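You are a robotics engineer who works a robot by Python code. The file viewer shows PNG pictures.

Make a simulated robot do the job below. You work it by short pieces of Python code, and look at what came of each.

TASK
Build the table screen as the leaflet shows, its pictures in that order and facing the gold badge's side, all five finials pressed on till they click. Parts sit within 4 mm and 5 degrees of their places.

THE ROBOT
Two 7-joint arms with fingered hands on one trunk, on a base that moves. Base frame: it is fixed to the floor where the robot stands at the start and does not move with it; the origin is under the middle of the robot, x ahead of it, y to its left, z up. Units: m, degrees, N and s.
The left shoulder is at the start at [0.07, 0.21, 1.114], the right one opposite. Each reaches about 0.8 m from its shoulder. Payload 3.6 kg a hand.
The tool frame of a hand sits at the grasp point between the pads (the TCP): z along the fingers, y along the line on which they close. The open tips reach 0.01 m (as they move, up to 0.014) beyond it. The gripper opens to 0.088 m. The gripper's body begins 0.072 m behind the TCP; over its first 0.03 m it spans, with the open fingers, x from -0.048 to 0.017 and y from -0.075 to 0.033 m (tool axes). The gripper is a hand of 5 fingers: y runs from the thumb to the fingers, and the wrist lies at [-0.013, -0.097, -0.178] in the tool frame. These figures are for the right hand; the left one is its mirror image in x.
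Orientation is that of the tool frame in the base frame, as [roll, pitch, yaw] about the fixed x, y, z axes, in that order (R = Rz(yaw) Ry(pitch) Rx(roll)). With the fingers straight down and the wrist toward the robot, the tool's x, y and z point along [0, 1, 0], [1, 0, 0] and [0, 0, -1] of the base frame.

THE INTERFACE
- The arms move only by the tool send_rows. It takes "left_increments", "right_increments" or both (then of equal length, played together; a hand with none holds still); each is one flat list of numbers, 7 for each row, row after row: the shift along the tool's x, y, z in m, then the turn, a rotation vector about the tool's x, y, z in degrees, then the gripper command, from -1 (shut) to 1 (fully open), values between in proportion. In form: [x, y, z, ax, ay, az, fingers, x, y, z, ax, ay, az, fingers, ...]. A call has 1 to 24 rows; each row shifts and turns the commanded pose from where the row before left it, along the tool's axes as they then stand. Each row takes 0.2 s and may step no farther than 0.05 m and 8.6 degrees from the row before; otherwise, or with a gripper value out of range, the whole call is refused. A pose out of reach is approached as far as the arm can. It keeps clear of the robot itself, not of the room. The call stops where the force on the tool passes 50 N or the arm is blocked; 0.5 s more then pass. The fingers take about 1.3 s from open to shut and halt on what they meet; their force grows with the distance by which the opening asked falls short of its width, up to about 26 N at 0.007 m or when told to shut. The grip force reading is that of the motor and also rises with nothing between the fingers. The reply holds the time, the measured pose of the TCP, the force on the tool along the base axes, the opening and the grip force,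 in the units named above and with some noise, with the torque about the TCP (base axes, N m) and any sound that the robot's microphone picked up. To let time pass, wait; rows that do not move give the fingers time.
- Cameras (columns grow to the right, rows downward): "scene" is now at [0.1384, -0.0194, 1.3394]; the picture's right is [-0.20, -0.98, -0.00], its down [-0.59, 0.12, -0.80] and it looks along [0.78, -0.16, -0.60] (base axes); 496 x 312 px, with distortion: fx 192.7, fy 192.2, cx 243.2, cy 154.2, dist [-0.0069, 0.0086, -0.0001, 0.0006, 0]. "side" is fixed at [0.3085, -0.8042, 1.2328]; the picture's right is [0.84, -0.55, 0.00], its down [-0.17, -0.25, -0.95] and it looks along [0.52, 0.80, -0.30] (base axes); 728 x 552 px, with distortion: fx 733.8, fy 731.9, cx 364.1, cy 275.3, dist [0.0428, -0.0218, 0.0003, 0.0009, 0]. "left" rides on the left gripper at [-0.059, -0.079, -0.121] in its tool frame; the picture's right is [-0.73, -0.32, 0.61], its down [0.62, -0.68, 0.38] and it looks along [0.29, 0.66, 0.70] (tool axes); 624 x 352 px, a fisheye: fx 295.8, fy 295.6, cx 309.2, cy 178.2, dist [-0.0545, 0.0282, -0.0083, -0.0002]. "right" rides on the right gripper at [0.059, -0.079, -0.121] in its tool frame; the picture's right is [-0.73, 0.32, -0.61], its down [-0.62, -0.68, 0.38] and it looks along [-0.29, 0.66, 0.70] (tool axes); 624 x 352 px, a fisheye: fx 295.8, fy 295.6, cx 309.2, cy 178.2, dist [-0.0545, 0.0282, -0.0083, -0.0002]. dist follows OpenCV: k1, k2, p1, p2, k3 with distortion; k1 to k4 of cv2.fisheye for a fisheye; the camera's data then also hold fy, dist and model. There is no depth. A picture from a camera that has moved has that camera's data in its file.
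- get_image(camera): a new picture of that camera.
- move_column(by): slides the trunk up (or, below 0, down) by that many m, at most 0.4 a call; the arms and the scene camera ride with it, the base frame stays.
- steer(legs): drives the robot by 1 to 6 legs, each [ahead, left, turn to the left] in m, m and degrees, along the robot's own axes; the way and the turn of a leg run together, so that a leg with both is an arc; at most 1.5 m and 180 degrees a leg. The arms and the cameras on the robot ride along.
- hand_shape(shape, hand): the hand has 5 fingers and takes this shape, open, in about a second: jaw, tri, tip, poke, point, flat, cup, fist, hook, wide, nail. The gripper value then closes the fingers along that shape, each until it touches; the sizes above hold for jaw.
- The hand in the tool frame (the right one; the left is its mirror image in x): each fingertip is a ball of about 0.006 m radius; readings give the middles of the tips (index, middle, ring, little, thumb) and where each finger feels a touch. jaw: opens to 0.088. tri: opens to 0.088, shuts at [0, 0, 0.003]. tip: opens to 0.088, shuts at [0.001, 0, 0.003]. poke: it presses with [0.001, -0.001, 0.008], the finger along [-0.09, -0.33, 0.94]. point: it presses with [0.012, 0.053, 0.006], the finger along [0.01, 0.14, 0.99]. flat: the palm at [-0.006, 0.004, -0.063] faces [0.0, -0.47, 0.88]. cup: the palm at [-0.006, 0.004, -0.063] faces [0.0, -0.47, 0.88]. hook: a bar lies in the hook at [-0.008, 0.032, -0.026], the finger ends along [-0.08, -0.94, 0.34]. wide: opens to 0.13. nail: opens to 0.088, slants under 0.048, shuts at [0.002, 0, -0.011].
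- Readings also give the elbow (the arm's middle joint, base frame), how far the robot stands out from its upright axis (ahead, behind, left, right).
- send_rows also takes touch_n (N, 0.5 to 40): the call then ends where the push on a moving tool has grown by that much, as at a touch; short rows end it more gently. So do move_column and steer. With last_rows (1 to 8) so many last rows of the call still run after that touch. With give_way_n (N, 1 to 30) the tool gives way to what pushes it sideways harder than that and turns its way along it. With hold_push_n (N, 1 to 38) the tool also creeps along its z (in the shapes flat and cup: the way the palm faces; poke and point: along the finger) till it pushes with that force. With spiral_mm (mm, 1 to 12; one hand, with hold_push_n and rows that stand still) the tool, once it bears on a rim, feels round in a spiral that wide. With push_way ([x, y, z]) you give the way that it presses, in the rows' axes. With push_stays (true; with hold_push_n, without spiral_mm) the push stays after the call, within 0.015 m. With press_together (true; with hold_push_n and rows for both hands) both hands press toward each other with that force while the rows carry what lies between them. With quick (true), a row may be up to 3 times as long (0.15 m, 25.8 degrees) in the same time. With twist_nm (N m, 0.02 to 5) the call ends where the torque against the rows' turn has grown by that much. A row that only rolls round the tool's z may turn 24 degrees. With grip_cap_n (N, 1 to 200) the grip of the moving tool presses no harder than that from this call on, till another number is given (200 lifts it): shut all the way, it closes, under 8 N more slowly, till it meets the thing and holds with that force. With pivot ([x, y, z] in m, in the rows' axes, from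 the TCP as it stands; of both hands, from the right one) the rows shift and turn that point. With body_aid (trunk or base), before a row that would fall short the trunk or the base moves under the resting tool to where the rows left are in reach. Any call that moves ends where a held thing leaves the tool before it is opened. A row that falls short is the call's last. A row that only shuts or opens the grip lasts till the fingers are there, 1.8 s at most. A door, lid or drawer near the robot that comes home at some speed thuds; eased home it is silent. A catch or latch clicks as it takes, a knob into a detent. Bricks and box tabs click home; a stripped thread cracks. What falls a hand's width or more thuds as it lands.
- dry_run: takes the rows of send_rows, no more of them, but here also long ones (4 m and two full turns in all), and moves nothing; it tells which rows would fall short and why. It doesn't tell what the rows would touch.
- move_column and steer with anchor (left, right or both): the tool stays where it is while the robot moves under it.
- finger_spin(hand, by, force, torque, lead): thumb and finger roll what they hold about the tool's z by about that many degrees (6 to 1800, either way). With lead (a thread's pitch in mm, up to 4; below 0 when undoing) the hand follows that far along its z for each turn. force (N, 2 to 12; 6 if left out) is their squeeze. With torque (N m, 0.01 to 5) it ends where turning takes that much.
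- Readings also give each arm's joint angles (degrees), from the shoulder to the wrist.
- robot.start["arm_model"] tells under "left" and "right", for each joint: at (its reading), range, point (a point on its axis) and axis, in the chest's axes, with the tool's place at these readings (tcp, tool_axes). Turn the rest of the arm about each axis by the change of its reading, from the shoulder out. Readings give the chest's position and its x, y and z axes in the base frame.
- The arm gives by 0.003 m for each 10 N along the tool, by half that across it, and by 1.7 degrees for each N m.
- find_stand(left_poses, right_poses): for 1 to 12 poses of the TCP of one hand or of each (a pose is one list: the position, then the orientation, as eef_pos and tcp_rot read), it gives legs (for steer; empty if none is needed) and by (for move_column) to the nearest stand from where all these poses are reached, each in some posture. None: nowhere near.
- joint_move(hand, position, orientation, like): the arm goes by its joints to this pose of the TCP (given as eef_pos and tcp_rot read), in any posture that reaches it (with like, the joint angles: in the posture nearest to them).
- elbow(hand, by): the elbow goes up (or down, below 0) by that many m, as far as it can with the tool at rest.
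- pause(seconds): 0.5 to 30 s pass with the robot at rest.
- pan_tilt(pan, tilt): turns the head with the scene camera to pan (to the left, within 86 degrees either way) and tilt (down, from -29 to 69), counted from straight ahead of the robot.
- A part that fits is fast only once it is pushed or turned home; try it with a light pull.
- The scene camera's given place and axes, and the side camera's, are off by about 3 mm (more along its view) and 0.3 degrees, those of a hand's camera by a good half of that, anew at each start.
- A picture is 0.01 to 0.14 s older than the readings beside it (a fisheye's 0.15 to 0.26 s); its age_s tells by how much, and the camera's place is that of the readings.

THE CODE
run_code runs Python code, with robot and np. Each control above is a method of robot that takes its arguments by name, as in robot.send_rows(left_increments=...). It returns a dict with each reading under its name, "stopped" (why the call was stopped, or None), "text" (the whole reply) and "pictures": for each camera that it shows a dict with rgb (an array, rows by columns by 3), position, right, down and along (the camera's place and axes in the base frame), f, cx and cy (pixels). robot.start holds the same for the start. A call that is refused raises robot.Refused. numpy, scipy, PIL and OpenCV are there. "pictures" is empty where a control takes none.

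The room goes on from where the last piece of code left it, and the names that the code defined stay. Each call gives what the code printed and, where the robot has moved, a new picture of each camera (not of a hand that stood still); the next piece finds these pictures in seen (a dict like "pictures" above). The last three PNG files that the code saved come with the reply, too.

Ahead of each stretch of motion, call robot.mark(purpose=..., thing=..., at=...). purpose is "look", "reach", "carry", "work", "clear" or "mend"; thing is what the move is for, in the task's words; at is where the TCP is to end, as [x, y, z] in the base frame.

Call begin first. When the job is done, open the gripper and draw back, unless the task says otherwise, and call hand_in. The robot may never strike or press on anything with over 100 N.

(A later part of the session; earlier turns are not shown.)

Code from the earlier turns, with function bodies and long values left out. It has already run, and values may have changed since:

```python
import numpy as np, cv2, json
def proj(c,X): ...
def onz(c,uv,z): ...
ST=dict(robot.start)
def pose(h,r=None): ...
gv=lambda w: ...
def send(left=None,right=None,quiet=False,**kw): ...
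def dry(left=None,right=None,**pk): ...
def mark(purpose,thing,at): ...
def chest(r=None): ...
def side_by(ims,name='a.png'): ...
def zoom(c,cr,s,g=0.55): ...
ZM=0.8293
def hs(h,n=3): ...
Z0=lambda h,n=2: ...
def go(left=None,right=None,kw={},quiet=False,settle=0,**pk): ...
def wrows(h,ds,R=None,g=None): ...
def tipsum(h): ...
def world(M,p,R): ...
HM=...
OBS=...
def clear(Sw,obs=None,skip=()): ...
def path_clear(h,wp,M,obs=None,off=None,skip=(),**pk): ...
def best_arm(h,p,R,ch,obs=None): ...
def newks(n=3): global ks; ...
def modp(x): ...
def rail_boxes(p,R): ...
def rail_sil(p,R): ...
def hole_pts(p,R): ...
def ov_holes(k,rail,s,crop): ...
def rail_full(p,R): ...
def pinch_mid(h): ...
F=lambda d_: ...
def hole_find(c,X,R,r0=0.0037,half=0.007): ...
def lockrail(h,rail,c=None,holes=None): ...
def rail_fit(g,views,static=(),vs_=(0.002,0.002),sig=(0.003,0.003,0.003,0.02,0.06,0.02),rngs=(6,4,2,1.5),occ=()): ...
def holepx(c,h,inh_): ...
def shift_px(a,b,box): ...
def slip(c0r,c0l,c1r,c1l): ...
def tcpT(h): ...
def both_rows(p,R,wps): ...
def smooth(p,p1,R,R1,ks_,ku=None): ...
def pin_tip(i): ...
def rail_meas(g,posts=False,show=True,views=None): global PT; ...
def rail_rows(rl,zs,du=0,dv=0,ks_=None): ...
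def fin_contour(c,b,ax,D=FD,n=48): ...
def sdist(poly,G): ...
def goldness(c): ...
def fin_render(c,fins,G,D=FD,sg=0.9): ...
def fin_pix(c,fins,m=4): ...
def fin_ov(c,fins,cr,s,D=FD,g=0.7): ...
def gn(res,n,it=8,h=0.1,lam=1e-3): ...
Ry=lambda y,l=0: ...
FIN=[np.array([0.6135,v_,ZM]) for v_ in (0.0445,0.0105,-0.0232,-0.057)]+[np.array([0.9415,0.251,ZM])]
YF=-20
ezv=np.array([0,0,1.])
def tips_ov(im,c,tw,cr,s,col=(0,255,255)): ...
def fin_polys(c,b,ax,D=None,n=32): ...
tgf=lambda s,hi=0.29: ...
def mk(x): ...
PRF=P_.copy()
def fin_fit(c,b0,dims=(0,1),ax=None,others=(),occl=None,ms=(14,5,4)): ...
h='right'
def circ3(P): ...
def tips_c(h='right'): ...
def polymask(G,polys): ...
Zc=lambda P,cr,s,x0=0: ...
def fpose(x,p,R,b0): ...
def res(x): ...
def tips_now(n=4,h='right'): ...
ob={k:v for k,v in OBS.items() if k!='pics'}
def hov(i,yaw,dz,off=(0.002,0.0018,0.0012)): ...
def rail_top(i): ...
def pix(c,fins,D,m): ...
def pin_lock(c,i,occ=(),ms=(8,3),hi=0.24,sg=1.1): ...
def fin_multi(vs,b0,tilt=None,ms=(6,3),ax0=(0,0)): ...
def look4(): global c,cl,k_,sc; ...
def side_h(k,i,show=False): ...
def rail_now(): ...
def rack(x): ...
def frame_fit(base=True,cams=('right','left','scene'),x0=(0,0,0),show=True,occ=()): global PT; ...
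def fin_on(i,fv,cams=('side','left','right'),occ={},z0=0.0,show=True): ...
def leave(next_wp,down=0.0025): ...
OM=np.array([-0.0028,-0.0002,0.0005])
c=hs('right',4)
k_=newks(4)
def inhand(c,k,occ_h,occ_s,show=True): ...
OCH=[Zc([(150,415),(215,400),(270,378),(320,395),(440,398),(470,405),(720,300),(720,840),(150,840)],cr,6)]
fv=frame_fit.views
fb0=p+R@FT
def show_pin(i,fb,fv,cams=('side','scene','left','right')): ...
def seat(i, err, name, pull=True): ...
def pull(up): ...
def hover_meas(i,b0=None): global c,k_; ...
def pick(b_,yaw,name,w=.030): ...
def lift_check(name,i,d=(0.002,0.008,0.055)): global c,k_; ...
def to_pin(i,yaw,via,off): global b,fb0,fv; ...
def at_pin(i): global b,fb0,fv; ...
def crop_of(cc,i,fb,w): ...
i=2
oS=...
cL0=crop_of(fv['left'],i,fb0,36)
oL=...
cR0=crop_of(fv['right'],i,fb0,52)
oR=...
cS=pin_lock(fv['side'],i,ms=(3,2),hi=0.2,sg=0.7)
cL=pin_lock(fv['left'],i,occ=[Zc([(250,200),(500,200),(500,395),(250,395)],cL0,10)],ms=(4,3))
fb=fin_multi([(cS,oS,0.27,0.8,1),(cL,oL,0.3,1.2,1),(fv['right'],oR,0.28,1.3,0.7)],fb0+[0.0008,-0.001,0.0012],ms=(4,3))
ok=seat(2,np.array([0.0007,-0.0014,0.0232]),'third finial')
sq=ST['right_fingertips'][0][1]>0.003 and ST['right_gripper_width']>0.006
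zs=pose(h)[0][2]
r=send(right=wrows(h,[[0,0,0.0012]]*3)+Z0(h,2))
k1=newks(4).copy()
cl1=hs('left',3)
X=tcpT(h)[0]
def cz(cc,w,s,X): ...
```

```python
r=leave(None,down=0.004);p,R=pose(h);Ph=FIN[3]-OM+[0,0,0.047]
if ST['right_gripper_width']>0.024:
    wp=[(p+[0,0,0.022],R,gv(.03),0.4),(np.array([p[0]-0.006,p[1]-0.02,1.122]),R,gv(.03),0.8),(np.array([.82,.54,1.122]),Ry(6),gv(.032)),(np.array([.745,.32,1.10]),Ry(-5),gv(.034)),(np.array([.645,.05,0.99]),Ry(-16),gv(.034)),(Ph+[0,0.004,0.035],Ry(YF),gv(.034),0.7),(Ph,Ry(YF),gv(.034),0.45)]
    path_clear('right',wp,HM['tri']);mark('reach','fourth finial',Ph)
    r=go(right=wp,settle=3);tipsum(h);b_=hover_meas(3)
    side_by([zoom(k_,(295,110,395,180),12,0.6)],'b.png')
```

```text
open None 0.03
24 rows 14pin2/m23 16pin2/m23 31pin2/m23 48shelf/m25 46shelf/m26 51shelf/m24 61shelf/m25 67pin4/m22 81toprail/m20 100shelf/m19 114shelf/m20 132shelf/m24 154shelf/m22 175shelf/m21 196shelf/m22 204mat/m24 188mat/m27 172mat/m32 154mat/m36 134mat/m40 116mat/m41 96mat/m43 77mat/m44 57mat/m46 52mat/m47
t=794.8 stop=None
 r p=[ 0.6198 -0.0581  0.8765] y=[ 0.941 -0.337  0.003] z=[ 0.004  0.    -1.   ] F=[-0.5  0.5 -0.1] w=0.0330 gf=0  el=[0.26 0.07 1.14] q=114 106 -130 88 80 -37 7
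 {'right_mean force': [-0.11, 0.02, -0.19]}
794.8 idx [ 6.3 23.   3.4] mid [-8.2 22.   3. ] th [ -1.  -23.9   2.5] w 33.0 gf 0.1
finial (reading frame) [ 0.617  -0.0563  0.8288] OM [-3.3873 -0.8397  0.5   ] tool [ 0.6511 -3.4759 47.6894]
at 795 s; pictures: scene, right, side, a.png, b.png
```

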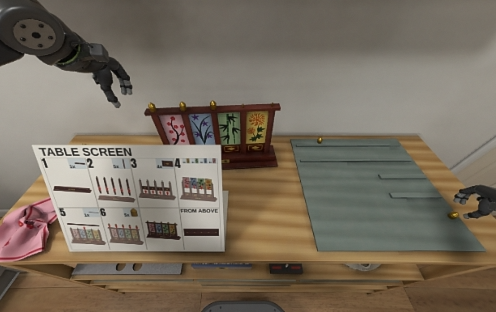

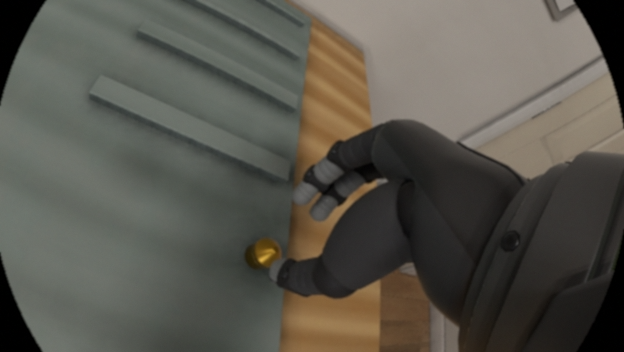

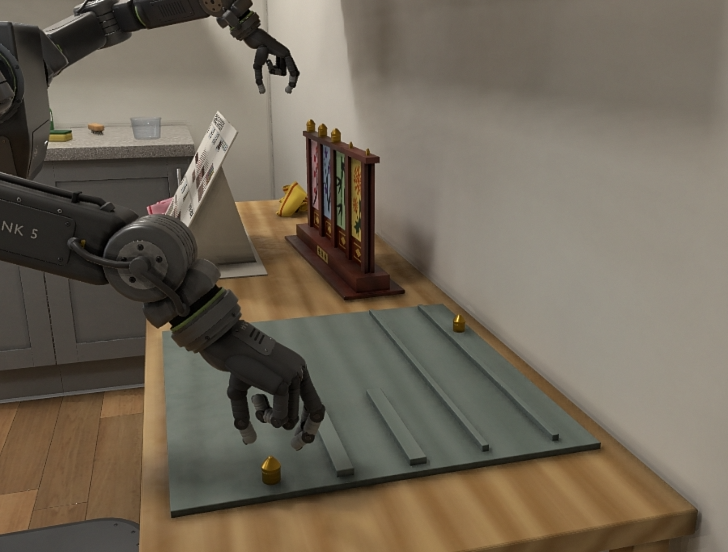

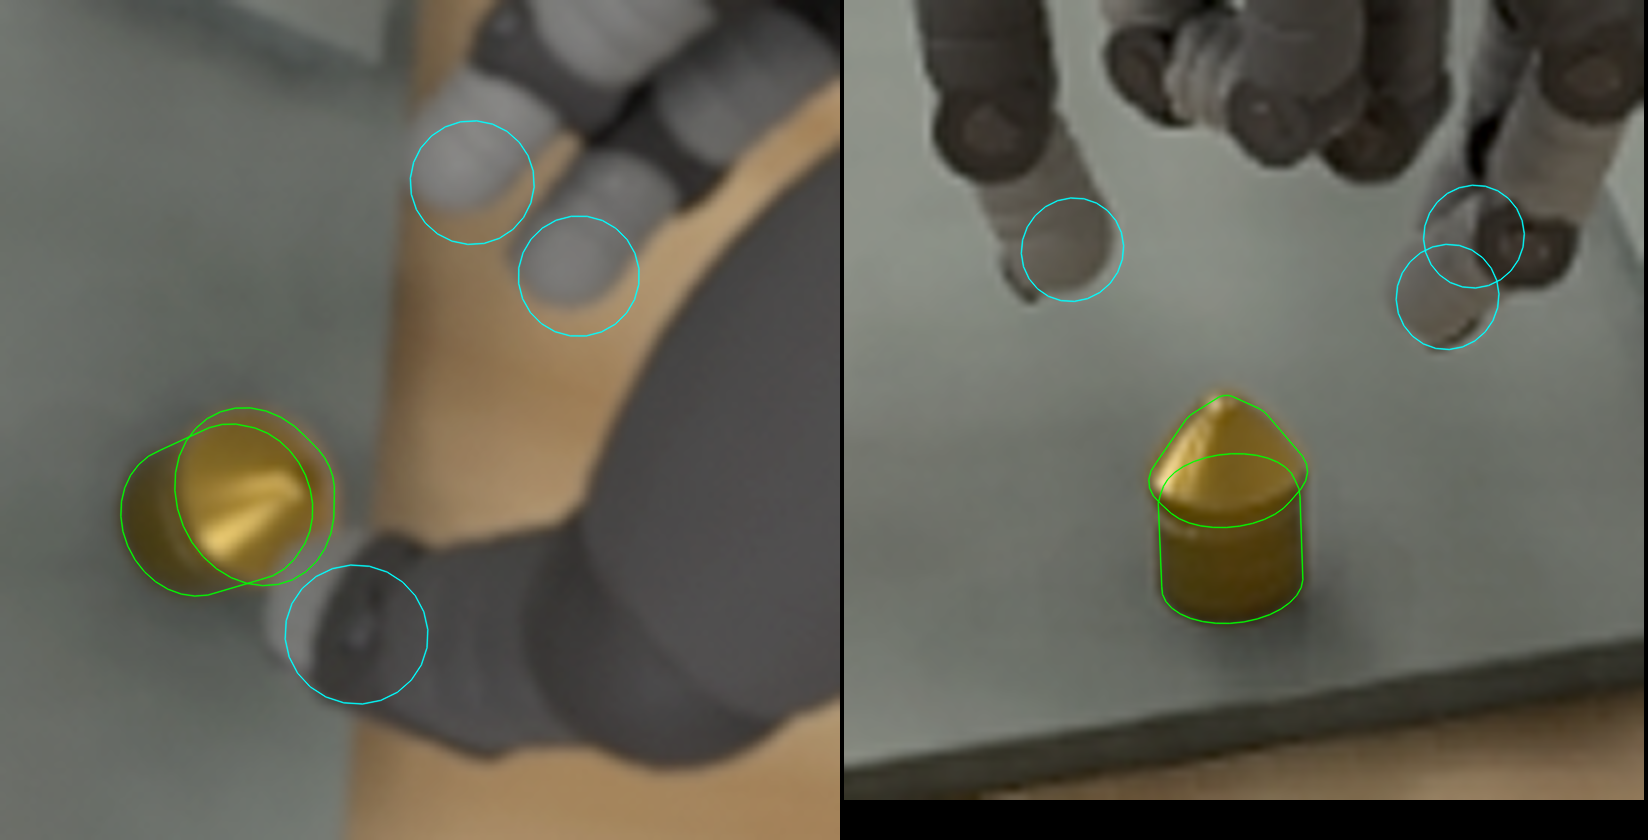

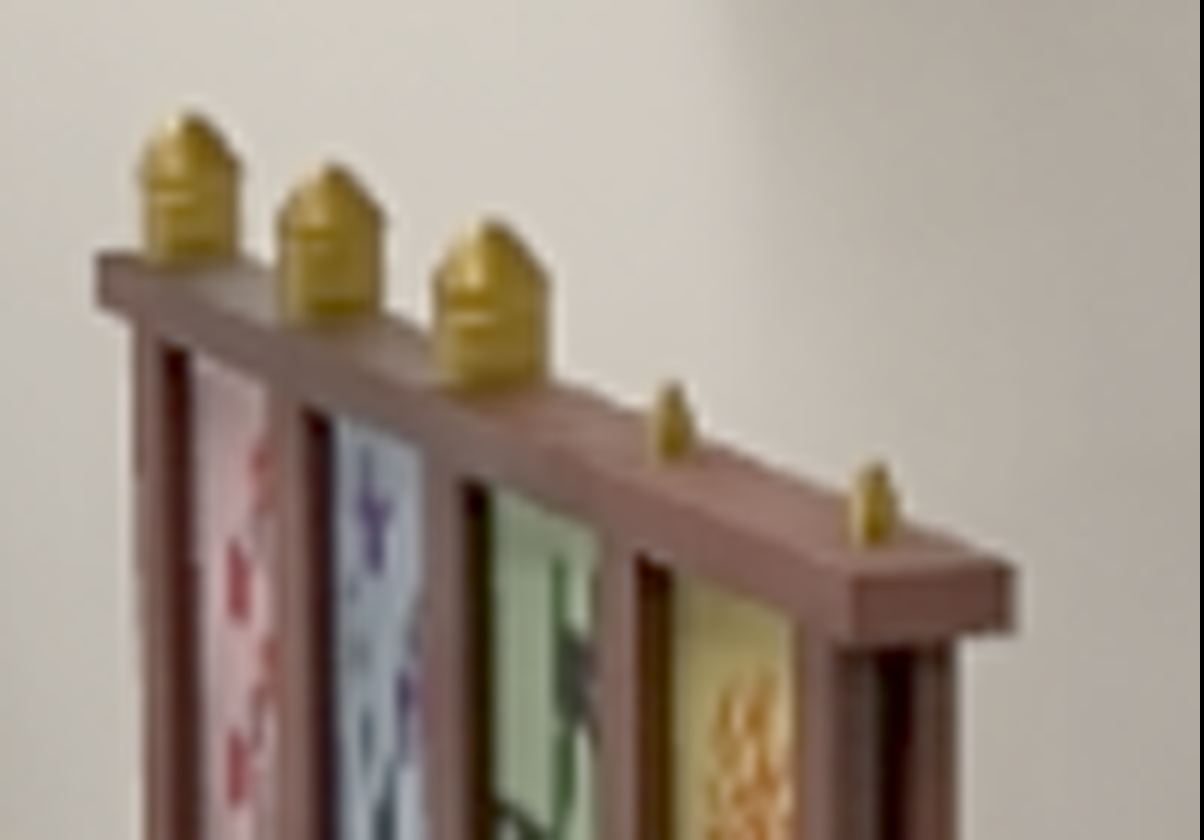

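```python
FH=np.array([0.0008,0.0013,0.0110])
def pick(b_,yaw,name,w=.030,bias=(-0.0017,0,0)):
    global c
    p,R=pose(h);Rg=Ry(yaw);Pg=b_+Rg@np.array(bias)-Rg@FH;mark('reach',name,Pg)
    r=go(right=[(np.r_[Pg[:2],p[2]-0.012],Rg,gv(w+.001),0.3),(Pg+[0,0,0.0006],Rg,gv(w),0.25)],kw=dict(touch_n=2.5),settle=3)
    if r['stopped']:return False
    c=hs('right',3);p,R=pose(h);b2=fin_fit(c,np.r_[(Pg+Rg@FH)[:2],b_[2]-0.0005],ms=(7,4));e=R.T@(b2-p)-FH;e[2]-=0.0005;print('tool',(R.T@(b2-p)*1000).round(1),'move',(e*1000).round(1))
    side_by([fin_ov(c,[(b2,ezv)],(245,175,365,315),6)],'b.png')
    if abs(e).max()>0.004:return False
    r=send(right=[[*e,0,0,0,gv(w-.004)],[0,0,0,0,0,0,-1]],grip_cap_n=8,quiet=True)
    if r['stopped'] or ST['right_finger_force']<3:r=send(right=[[0,0,0,0,0,0,-1]]*2,quiet=True)
    tipsum(h);print(tips_c()*1000,pose(h)[0]);return ST['right_finger_force']>3 and ST['right_gripper_width']>0.007
ok=pick(b_,YF,'fourth finial')
if ok:
    lift_check('fourth finial',3);p,R=pose(h);q=proj(k_,p).astype(int);cs=(q[0]-40,q[1]-35,q[0]+40,q[1]+35)
    OCS=[Zc([(1195,460),(1210,395),(1255,345),(1400,330),(1400,560),(1225,520)],cs,11,724)]
    FT,AX=inhand(c,k_,OCH,OCS)
```

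```text
t=797.2 stop=None
 r p=[ 0.6136 -0.0588  0.8401] y=[ 0.938 -0.345 -0.007] z=[-0.007  0.001 -1.   ] F=[ 0.1 -0.6  0.5] w=0.0308 gf=0  el=[0.28 0.06 1.16] q=100 101 -128 85 84 -26 10
 {'right_mean force': [-0.06, 0.16, -0.3]}
tool [ 2.8  2.5 11.8] move [2.  1.2 0.3]
798.8 idx [8.4 9.  3.9] mid [-6.9 12.9  3.5] th [  0.6 -13.9   2.8] w 10.5 gf 3.7
[-2.0932 -0.2043  3.4    13.958 ] [ 0.6158 -0.0562  0.8387]
t=800.1 stop=None
 r p=[ 0.617  -0.048   0.8937] y=[ 0.938 -0.345 -0.007] z=[-0.008 -0.001 -1.   ] F=[0.7 0.7 0.1] w=0.0111 gf=5 xx--x el=[0.26 0.06 1.16] q=97 105 -114 92 80 -36 13
 {'right_mean force': [-0.25, 0.01, -0.34]}
800.1 idx [8.7 8.8 3. ] mid [-6.9 12.9  3.5] th [  0.6 -12.6   1.8] w 11.1 gf 4.8
[-1.8085  0.5446  2.7667 13.3634]
[ 1.4  0.4  0.6  0.   1.4 -2.9  1.1  0.6] cost 191 bottom [-0.2  1.  10.6] axis [-0.025  0.    -1.   ]
at 800 s; pictures: scene, right, side, b.png, a.png
```

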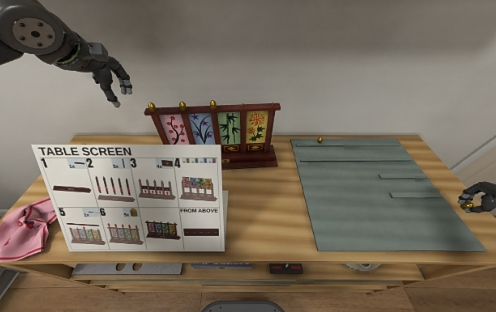

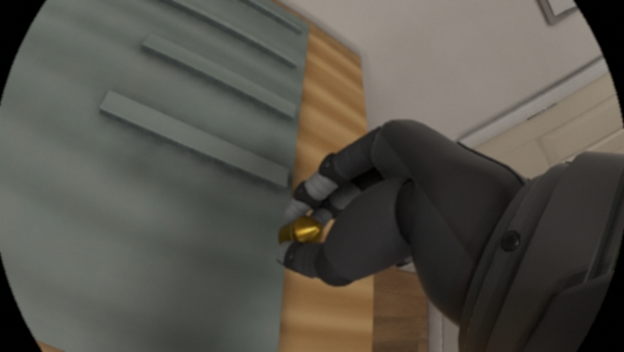

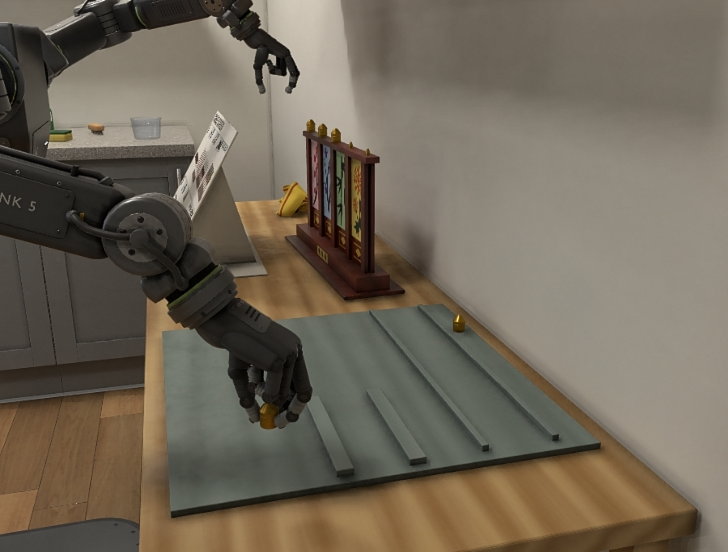

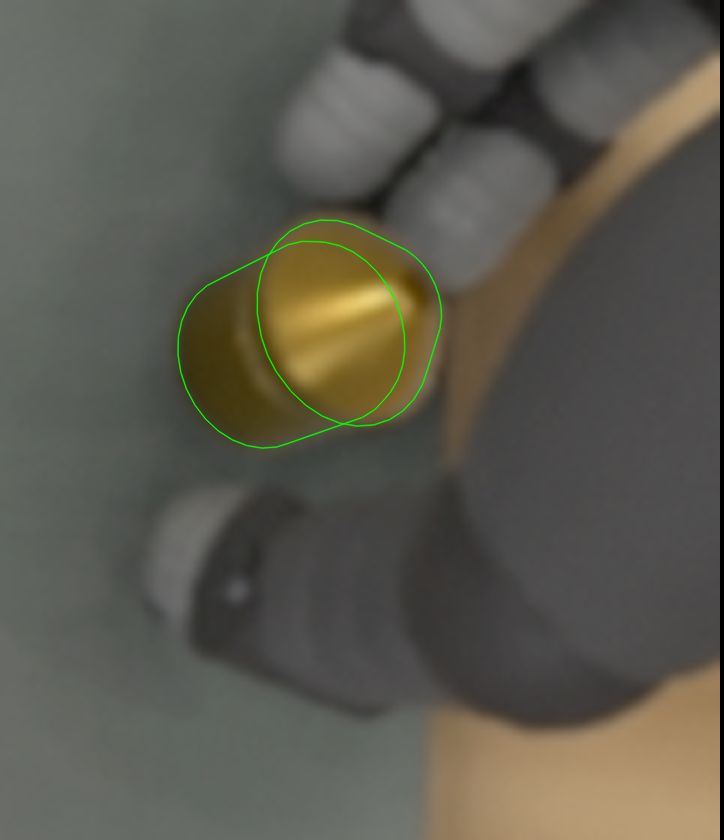

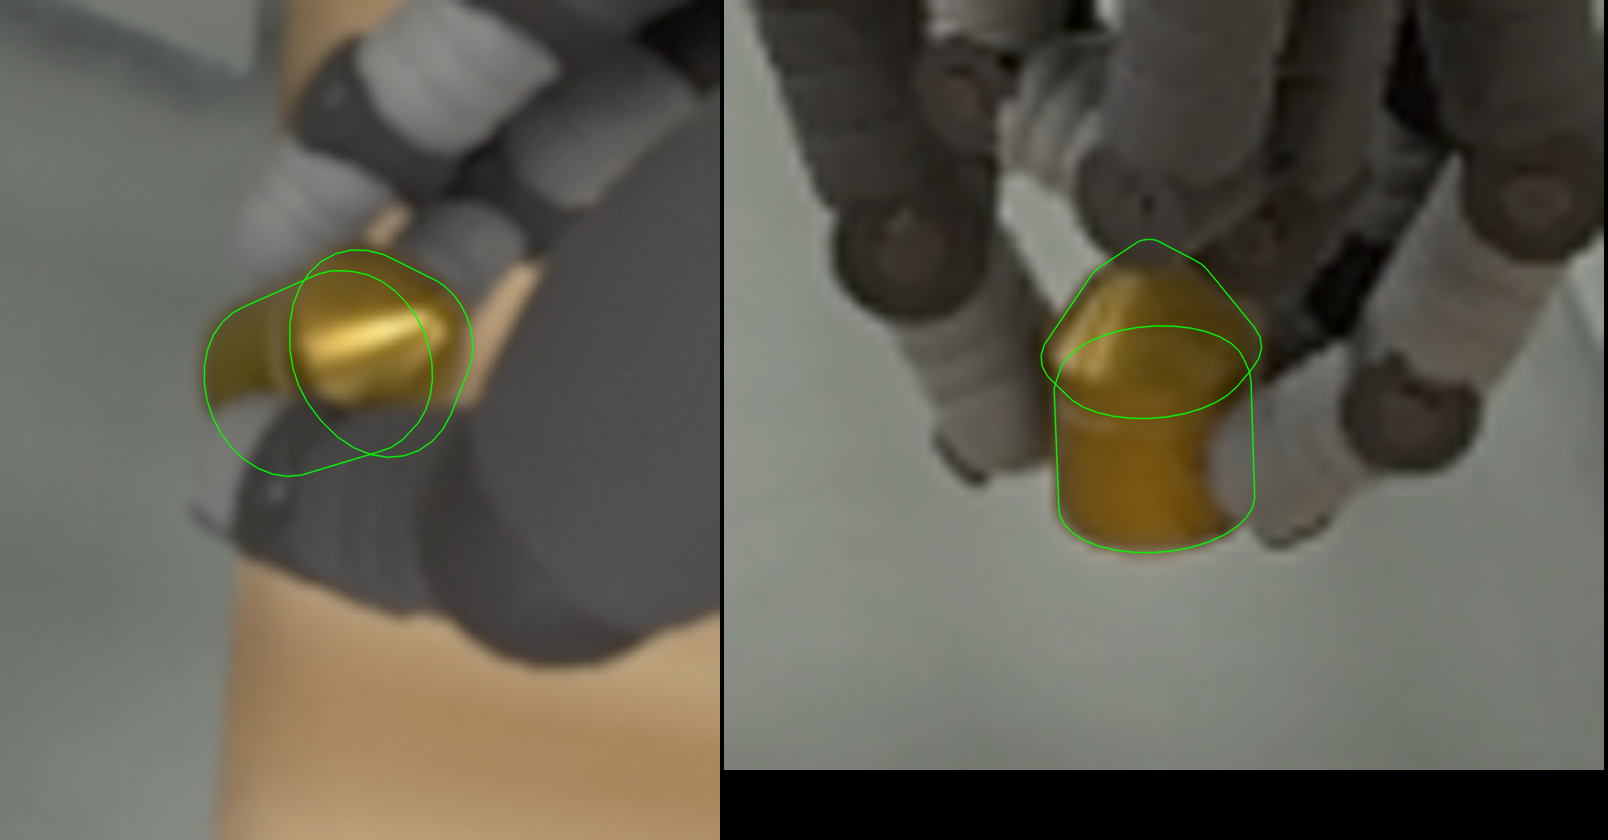

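```python
AX=np.array([0,0,-1.]);FT=np.array([-0.0001,0.0012,0.0107]);YP=8
to_pin(3,YP,[(np.array([.64,.04,1.0]),Ry(-16),-1),(np.array([.765,.30,1.112]),Ry(-4),-1),(np.array([.84,.48,1.12]),Ry(5),-1)],[0.0018,0.0025,-0.0005])
at_pin(3)
```

```text
19 rows 71mat/m44 79mat/m43 113mat/m41 147mat/m38 178mat/m33 196mat/m30 212mat/m27 188shelf/m26 164shelf/m26 140shelf/m27 115shelf/m24 94shelf/m21 80shelf/m20 67shelf/m22 56shelf/m23 48shelf/m24 48shelf/m25 50pin3/m26 36pin3/m27 33pin3/m27
t=805.3 stop=None
 r p=[0.8599 0.5704 1.0927] y=[0.991 0.136 0.005] z=[ 0.005  0.001 -1.   ] F=[ 1.2 -0.4  0.1] w=0.0109 gf=4 xx--x el=[0.59 0.3  1.27] q=109 17 -102 80 77 -66 61
 {'right_mean force': [0.01, -0.05, -0.41]}
805.3 idx [7.  9.5 3.3] mid [-7.5 11.   2.7] th [  0.  -12.5   3. ] w 10.9 gf 3.9
[-1.3073  0.0296  3.     12.5976]
[(1156, 0.19), (779, 0.22), (824, 0.19), (834, 0.19)] lean u0,u4,v [-0.3 -0.4  0.3] base [0. 0.] -0.00 sd [0.2 0.1 0.2 0.  0.  0.1]
 OFF right [2.  4.3 0.6]
 OFF left [2.7 1.5 0.7]
bottom - pin [-1.1  1.5 25.9]
at 805 s; pictures: scene, right, side, a.png, b.png
```

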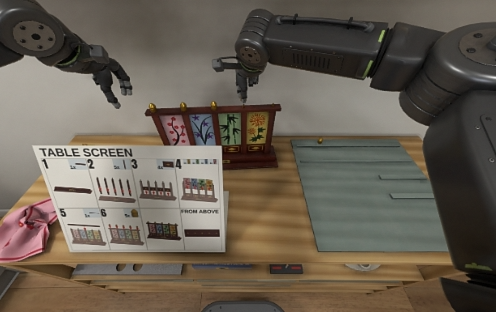

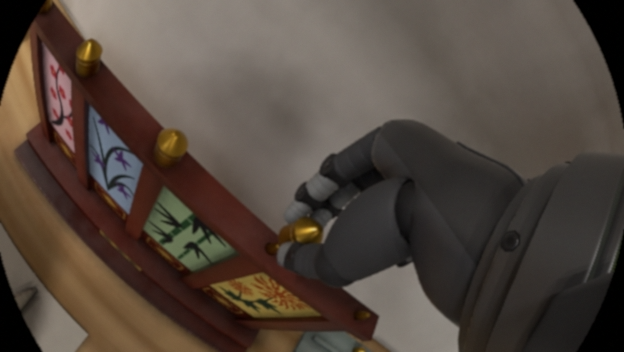

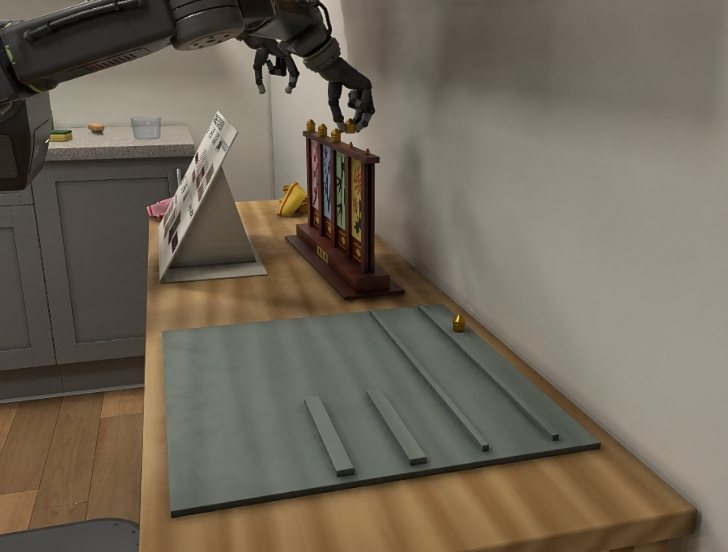

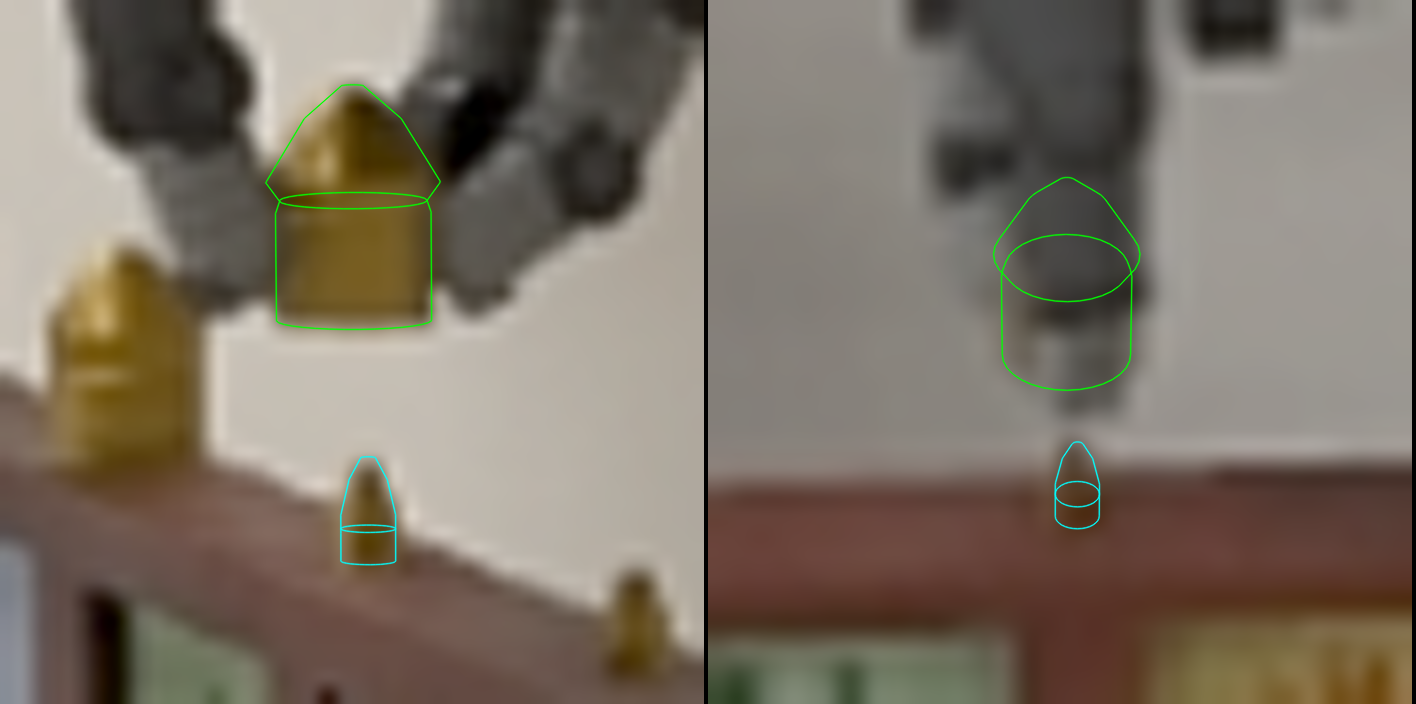

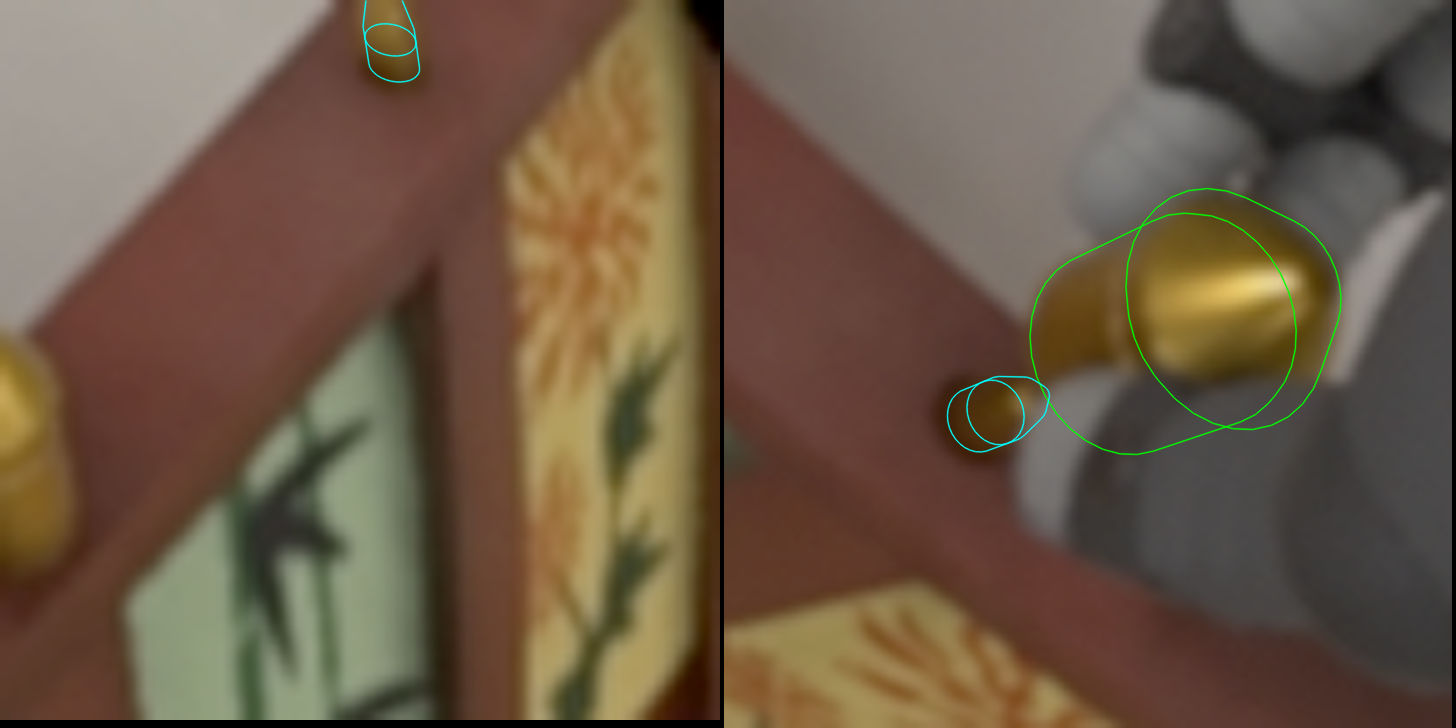

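```python
def pull(up):
    zs=pose(h)[0][2]
    r=send(right=wrows(h,[[0,0,up/2]]*2+[[0,0,0.001]]*2),quiet=True);hd=r.get('heard');f=ST['right_wrist_force'][2];print('eased, Fz',f,hd)
    if f>-1.6:
        r=send(right=wrows(h,[[0,0,0.001]]*(2 if f<0 else 3))+Z0(h,2));hd=hd or r.get('heard')
    tipsum(h);print('rise %.1f'%((pose(h)[0][2]-zs)*1000),hd)
    k1=newks(4).copy();c1=hs('right',3);X=tcpT(h)[0];side_by([cz(c1,70,5,X),cz(k1,30,12,X)]);return hd
ok=seat(3,np.array([-0.0011,0.0013,0.0260]),'fourth finial');print(ok,tips_c()*1000)
sq=ST['right_fingertips'][0][1]>0.003 and ST['right_gripper_width']>0.006
if ok and not seat.stopped and sq:hd=pull(seat.low)
else:look4()
```

```text
above seat 1.4 [-0.1  0.4  2. ] None
press 0 above seat -0.9 [-0.3  0.4 11.9] snap None
809.4 idx [7.3 7.2 3.1] mid [-7.8 11.3  1.9] th [  1.  -12.3   1.7] w 10.3 gf 8.8
commanded below measured 4.9
True [-2.8407 -0.2915  2.2333 12.6078]
eased, Fz 0.4 None
t=812.1 stop=None
 r p=[0.86   0.5697 1.0688] y=[0.99  0.137 0.005] z=[ 0.005  0.001 -1.   ] F=[-0.7  0.7 -3.5] w=0.0089 gf=9 xx--x el=[0.6  0.3  1.27] q=108 17 -104 82 75 -64 62
 {'right_mean force': [-0.17, 0.1, -3.42]}
812.1 idx [7.1 9.  3.1] mid [-8.1 10.7  2.9] th [ -0.5 -12.2   2.9] w 8.9 gf 9.0
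rise 3.0 None
at 812 s; pictures: scene, right, side, a.png
```

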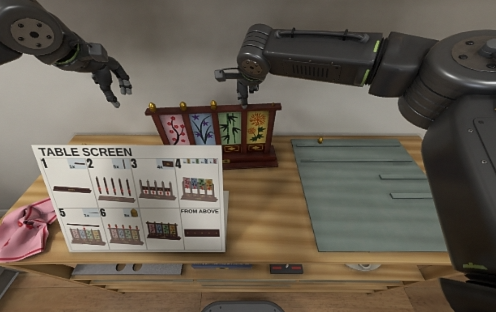

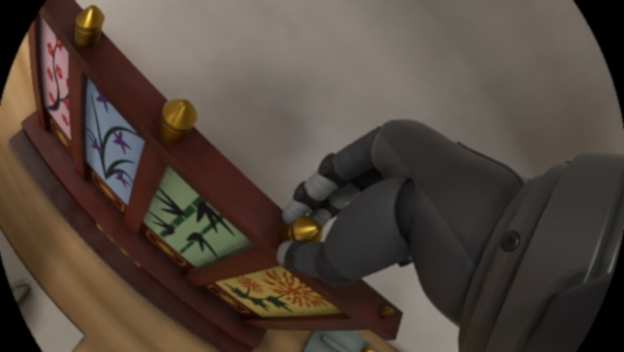

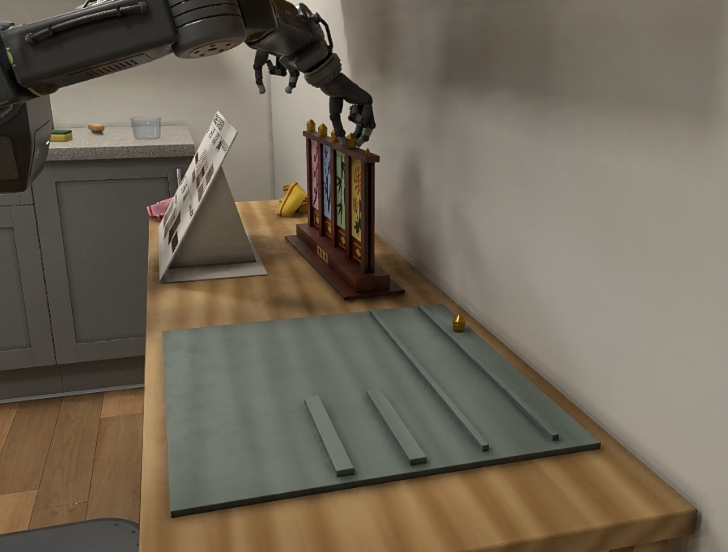

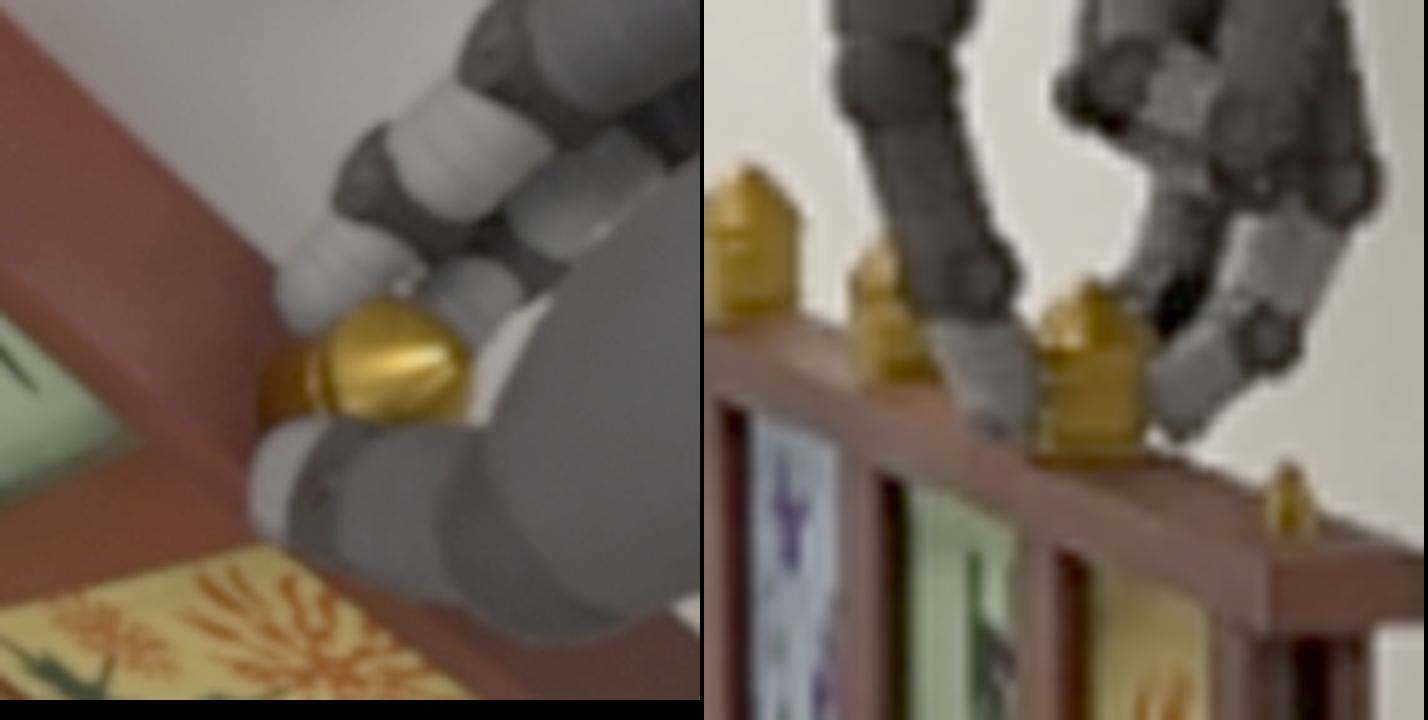

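```python
print(OBS['railB'],OBS['wall'],OBS['mat'],OBS['brk'])
k_=newks(6);b4=fin_multi([(k_,[],0.28,0.85,1)],FIN[4],ms=(5,3));print(b4)
G,s,d=pix(k_,[(FIN[4],ezv)],PRF,4);x=gn(lambda x:fin_render(k_,[(FIN[4]+np.r_[x,0]/1000,ezv)],G,sg=0.85)-tgf(s,0.28),2);print(x)
TP=np.array([[0.007,0.0225,0.003,0.0065],[-0.007,0.0225,0.003,0.0065],[0,-0.023,0.003,0.0065],[0.007,0.029,-0.008,0.0065],[-0.007,0.029,-0.008,0.0065],[0,-0.028,-0.008,0.007]])
for y in (0,-10,-20,-30,-40,-50):
    P=FIN[4]+[0,0,.011];R_=Ry(y);S=world(HM['tri'],P,R_);St=world(TP,P,R_)
    print(y,best_arm('right',P,R_,chest(),ob),'hand-wall %.0f'%(clear(S,{'w':OBS['wall']})[0]*1000),'tips-railB %.1f'%(clear(St,{'b':OBS['railB']})[0]*1000),'other',clear(S,skip=('wall','mat','table','fin5','railB'))[:2])
q=proj(k_,FIN[4]).astype(int);cs=(q[0]-45,q[1]-35,q[0]+45,q[1]+30);im=fin_ov(k_,[(FIN[4]+np.r_[x,0]/1000,ezv)],cs,12);side_by([im])
```

```text
(array([0.917, 0.145, 0.833]), array([[1., 0., 0.],
       [0., 1., 0.],
       [0., 0., 1.]]), array([0.004, 0.215, 0.004])) (array([1.151, 0.5  , 1.5  ]), array([[1., 0., 0.],
       [0., 1., 0.],
       [0., 0., 1.]]), array([0.149, 2.5  , 1.5  ])) (array([0.74  , 0.1465, 0.8246]), array([[1., 0., 0.],
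       [0., 1., 0.],
       [0., 0., 1.]]), array([0.22  , 0.2265, 0.0047])) (array([0.905, 0.12 , 1.371]), array([[1., 0., 0.],
       [0., 1., 0.],
       [0., 0., 1.]]), array([0.105, 0.02 , 0.019]))
x [-2.95 -5.3   3.05] cost 44
(array([0.9386, 0.2457, 0.8323]), array([0., 0., 1.]))
[0.1264 1.6341]
0 L0.57 m44 sw95 121wall hand-wall 19 tips-railB -6.2 other (np.float64(0.008300000000000092), 'pics')
-10 L0.57 m43 sw105 122wall hand-wall 19 tips-railB -6.2 other (np.float64(0.008300000000000092), 'pics')
-20 L0.57 m39 sw105 120wall hand-wall 19 tips-railB -6.2 other (np.float64(0.008300000000000092), 'pics')
-30 L0.57 m35 sw110 115wall hand-wall 21 tips-railB -5.8 other (np.float64(0.008300000000000092), 'pics')
-40 L0.58 m31 sw115 107wall hand-wall 23 tips-railB -3.6 other (np.float64(0.00828051651840811), 'pics')
-50 L0.58 m26 sw120 96wall hand-wall 27 tips-railB -0.8 other (np.float64(0.00738533790558171), 'pics')
at 812 s; pictures: a.png
```

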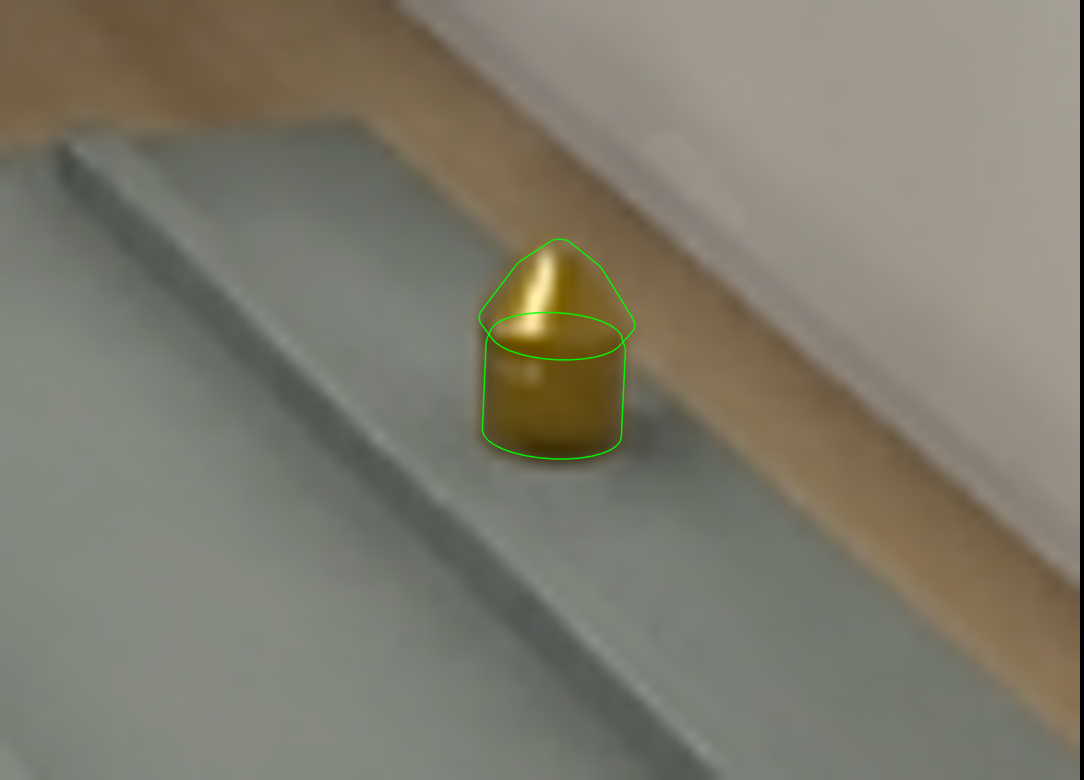

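```python
FIN[4]=FIN[4]+np.r_[x,0]/1000;print(FIN[4])
def px(a,b):return np.array([a/12+cs[0]-.5,b/12+cs[1]-.5])
print('bottom near',[onz(k_,px(*q),ZM).round(4) for q in ((62,178),(400,520),(662,778))])
print('top near',[onz(k_,px(*q),ZM+0.0077).round(4) for q in ((62,145),(400,468),(715,778))])
print('top far',[onz(k_,px(*q),ZM+0.0077).round(4) for q in ((118,135),)])
c0,R0,h0=OBS['railB'];pts=np.array([[c0[0]+a*h0[0],v,z] for v in np.arange(0.12,0.361,0.01) for a,z in ((-1,ZM),(-1,.837),(1,.837))])
im=zoom(k_,cs,12,0.8).copy()
for q in proj(k_,pts):cv2.circle(im,(int((q[0]-cs[0]+.5)*12),int((q[1]-cs[1]+.5)*12)),2,(0,255,0),-1)
side_by([im])
for y in (-45,-50,-55,-60,-65):
    P=FIN[4]+[0,0,.011];R_=Ry(y);print(y,best_arm('right',P,R_,chest(),ob),best_arm('right',P+[0,0,0.04],R_,chest(),ob))
Ph4=FIN[4]+[0,0,0.047];p,R=pose(h);Y4=-55
wp=[(p+[0,0,0.02],R,gv(.03),0.4),(np.array([p[0]-0.002,p[1]-0.02,1.122]),R,gv(.03),0.8),(np.array([.865,.43,1.118]),Ry(-8),gv(.03)),(np.array([.90,.30,1.02]),Ry(-35),gv(.026)),(Ph4+[-0.006,0.002,0.04],Ry(Y4),gv(.024),0.7),(Ph4,Ry(Y4),gv(.024),0.45)]
path_clear('right',wp,HM['tri'],skip=('pics',));dry(right=wp+[(FIN[4]+[0,0,.011],Ry(Y4),gv(.024))])
```

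```text
[0.9416 0.2526 0.8293]
bottom near [array([0.915 , 0.3538, 0.8293]), array([0.9131, 0.2315, 0.8293]), array([0.9127, 0.1538, 0.8293])]
top near [array([0.9119, 0.346 , 0.837 ]), array([0.9119, 0.2294, 0.837 ]), array([0.9109, 0.1364, 0.837 ])]
top far [array([0.9203, 0.3476, 0.837 ])]
-45 L0.58 m28 sw115 102wall L0.57 m25 sw120 102wall
-50 L0.58 m26 sw120 96wall L0.57 m23 sw120 96wall
-55 L0.59 m24 sw120 90wall L0.58 m20 sw120 90wall
-60 L0.60 m22 sw125 84wall L0.59 m19 sw125 84wall
-65 FAR L0.59 m16 sw125 77wall
16 rows 16pin3/m27 19pin3/m27 34pin3/m27 44shelf/m26 42shelf/m25 43shelf/m22 52shelf/m20 71toprail/m19 73wall/m19 65wall/m18 57wall/m18 49wall/m17 41wall/m17 34wall/m19 30wall/m20 27wall/m20 27wall/m21
17 rows: every row is in reach
right fingertips at the last pose, as now bent (base frame): [[0.986, -0.048, 0.838], [0.972, -0.054, 0.838], [0.955, -0.044, 0.896], [0.946, -0.047, 0.9], [0.973, -0.03, 0.838]]
at 812 s; pictures: scene, side, a.png
```

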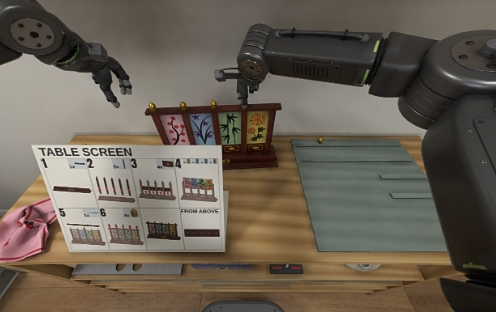

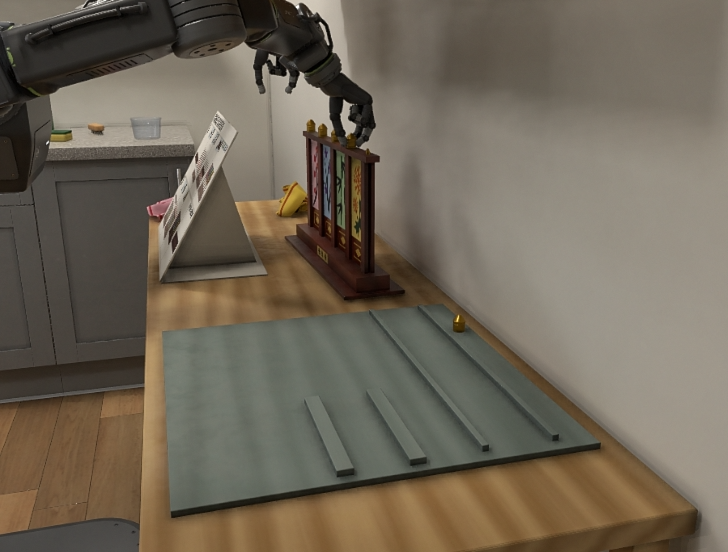

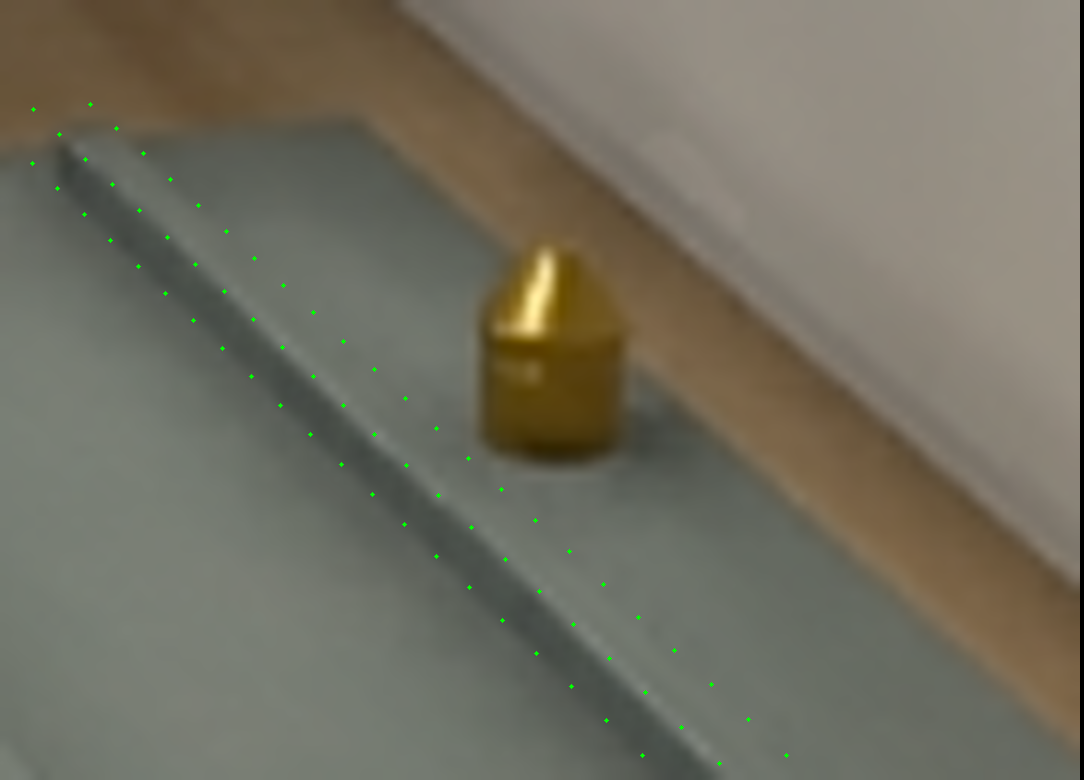

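```python
Y4=-52;r=leave(None,down=0.004);p,R=pose(h);Ph4=FIN[4]+[-0.001,-0.002,0.047]
if ST['right_gripper_width']>0.024:
    wp=[(p+[0,0,0.02],R,gv(.03),0.4),(np.array([p[0]-0.002,p[1]-0.02,1.122]),R,gv(.03),0.8),(np.array([.865,.43,1.118]),Ry(-8),gv(.03)),(np.array([.90,.30,1.02]),Ry(-35),gv(.026)),(Ph4+[-0.006,0.002,0.04],Ry(Y4),gv(.024),0.7),(Ph4,Ry(Y4),gv(.024),0.45)]
    mark('reach','fifth finial',Ph4)
    r=go(right=wp,settle=3);tipsum(h);b_=hover_meas(4,FIN[4]+[-0.001,-0.002,0])
    side_by([zoom(k_,(295,110,395,180),12,0.6)],'b.png')
```

```text
open None 0.0297
t=818.5 stop=None
 r p=[0.9415 0.2503 0.8758] y=[ 0.62  -0.785 -0.   ] z=[ 0.001  0.001 -1.   ] F=[-0.2  0.3 -0.2] w=0.0265 gf=0  el=[0.6  0.26 1.15] q=87 24 -117 45 69 -60 87
 {'right_mean force': [0.02, -0.14, 0.05]}
818.5 idx [ 6.9 18.8  3.2] mid [-6.9 17.8  3.4] th [  0.2 -19.1   1.9] w 26.5 gf 0.0
finial (reading frame) [0.9423 0.2526 0.8293] OM [-0.716   0.0132  0.    ] tool [ 1.9875 -1.3105 46.5035]
at 818 s; pictures: scene, right, side, a.png, b.png
```

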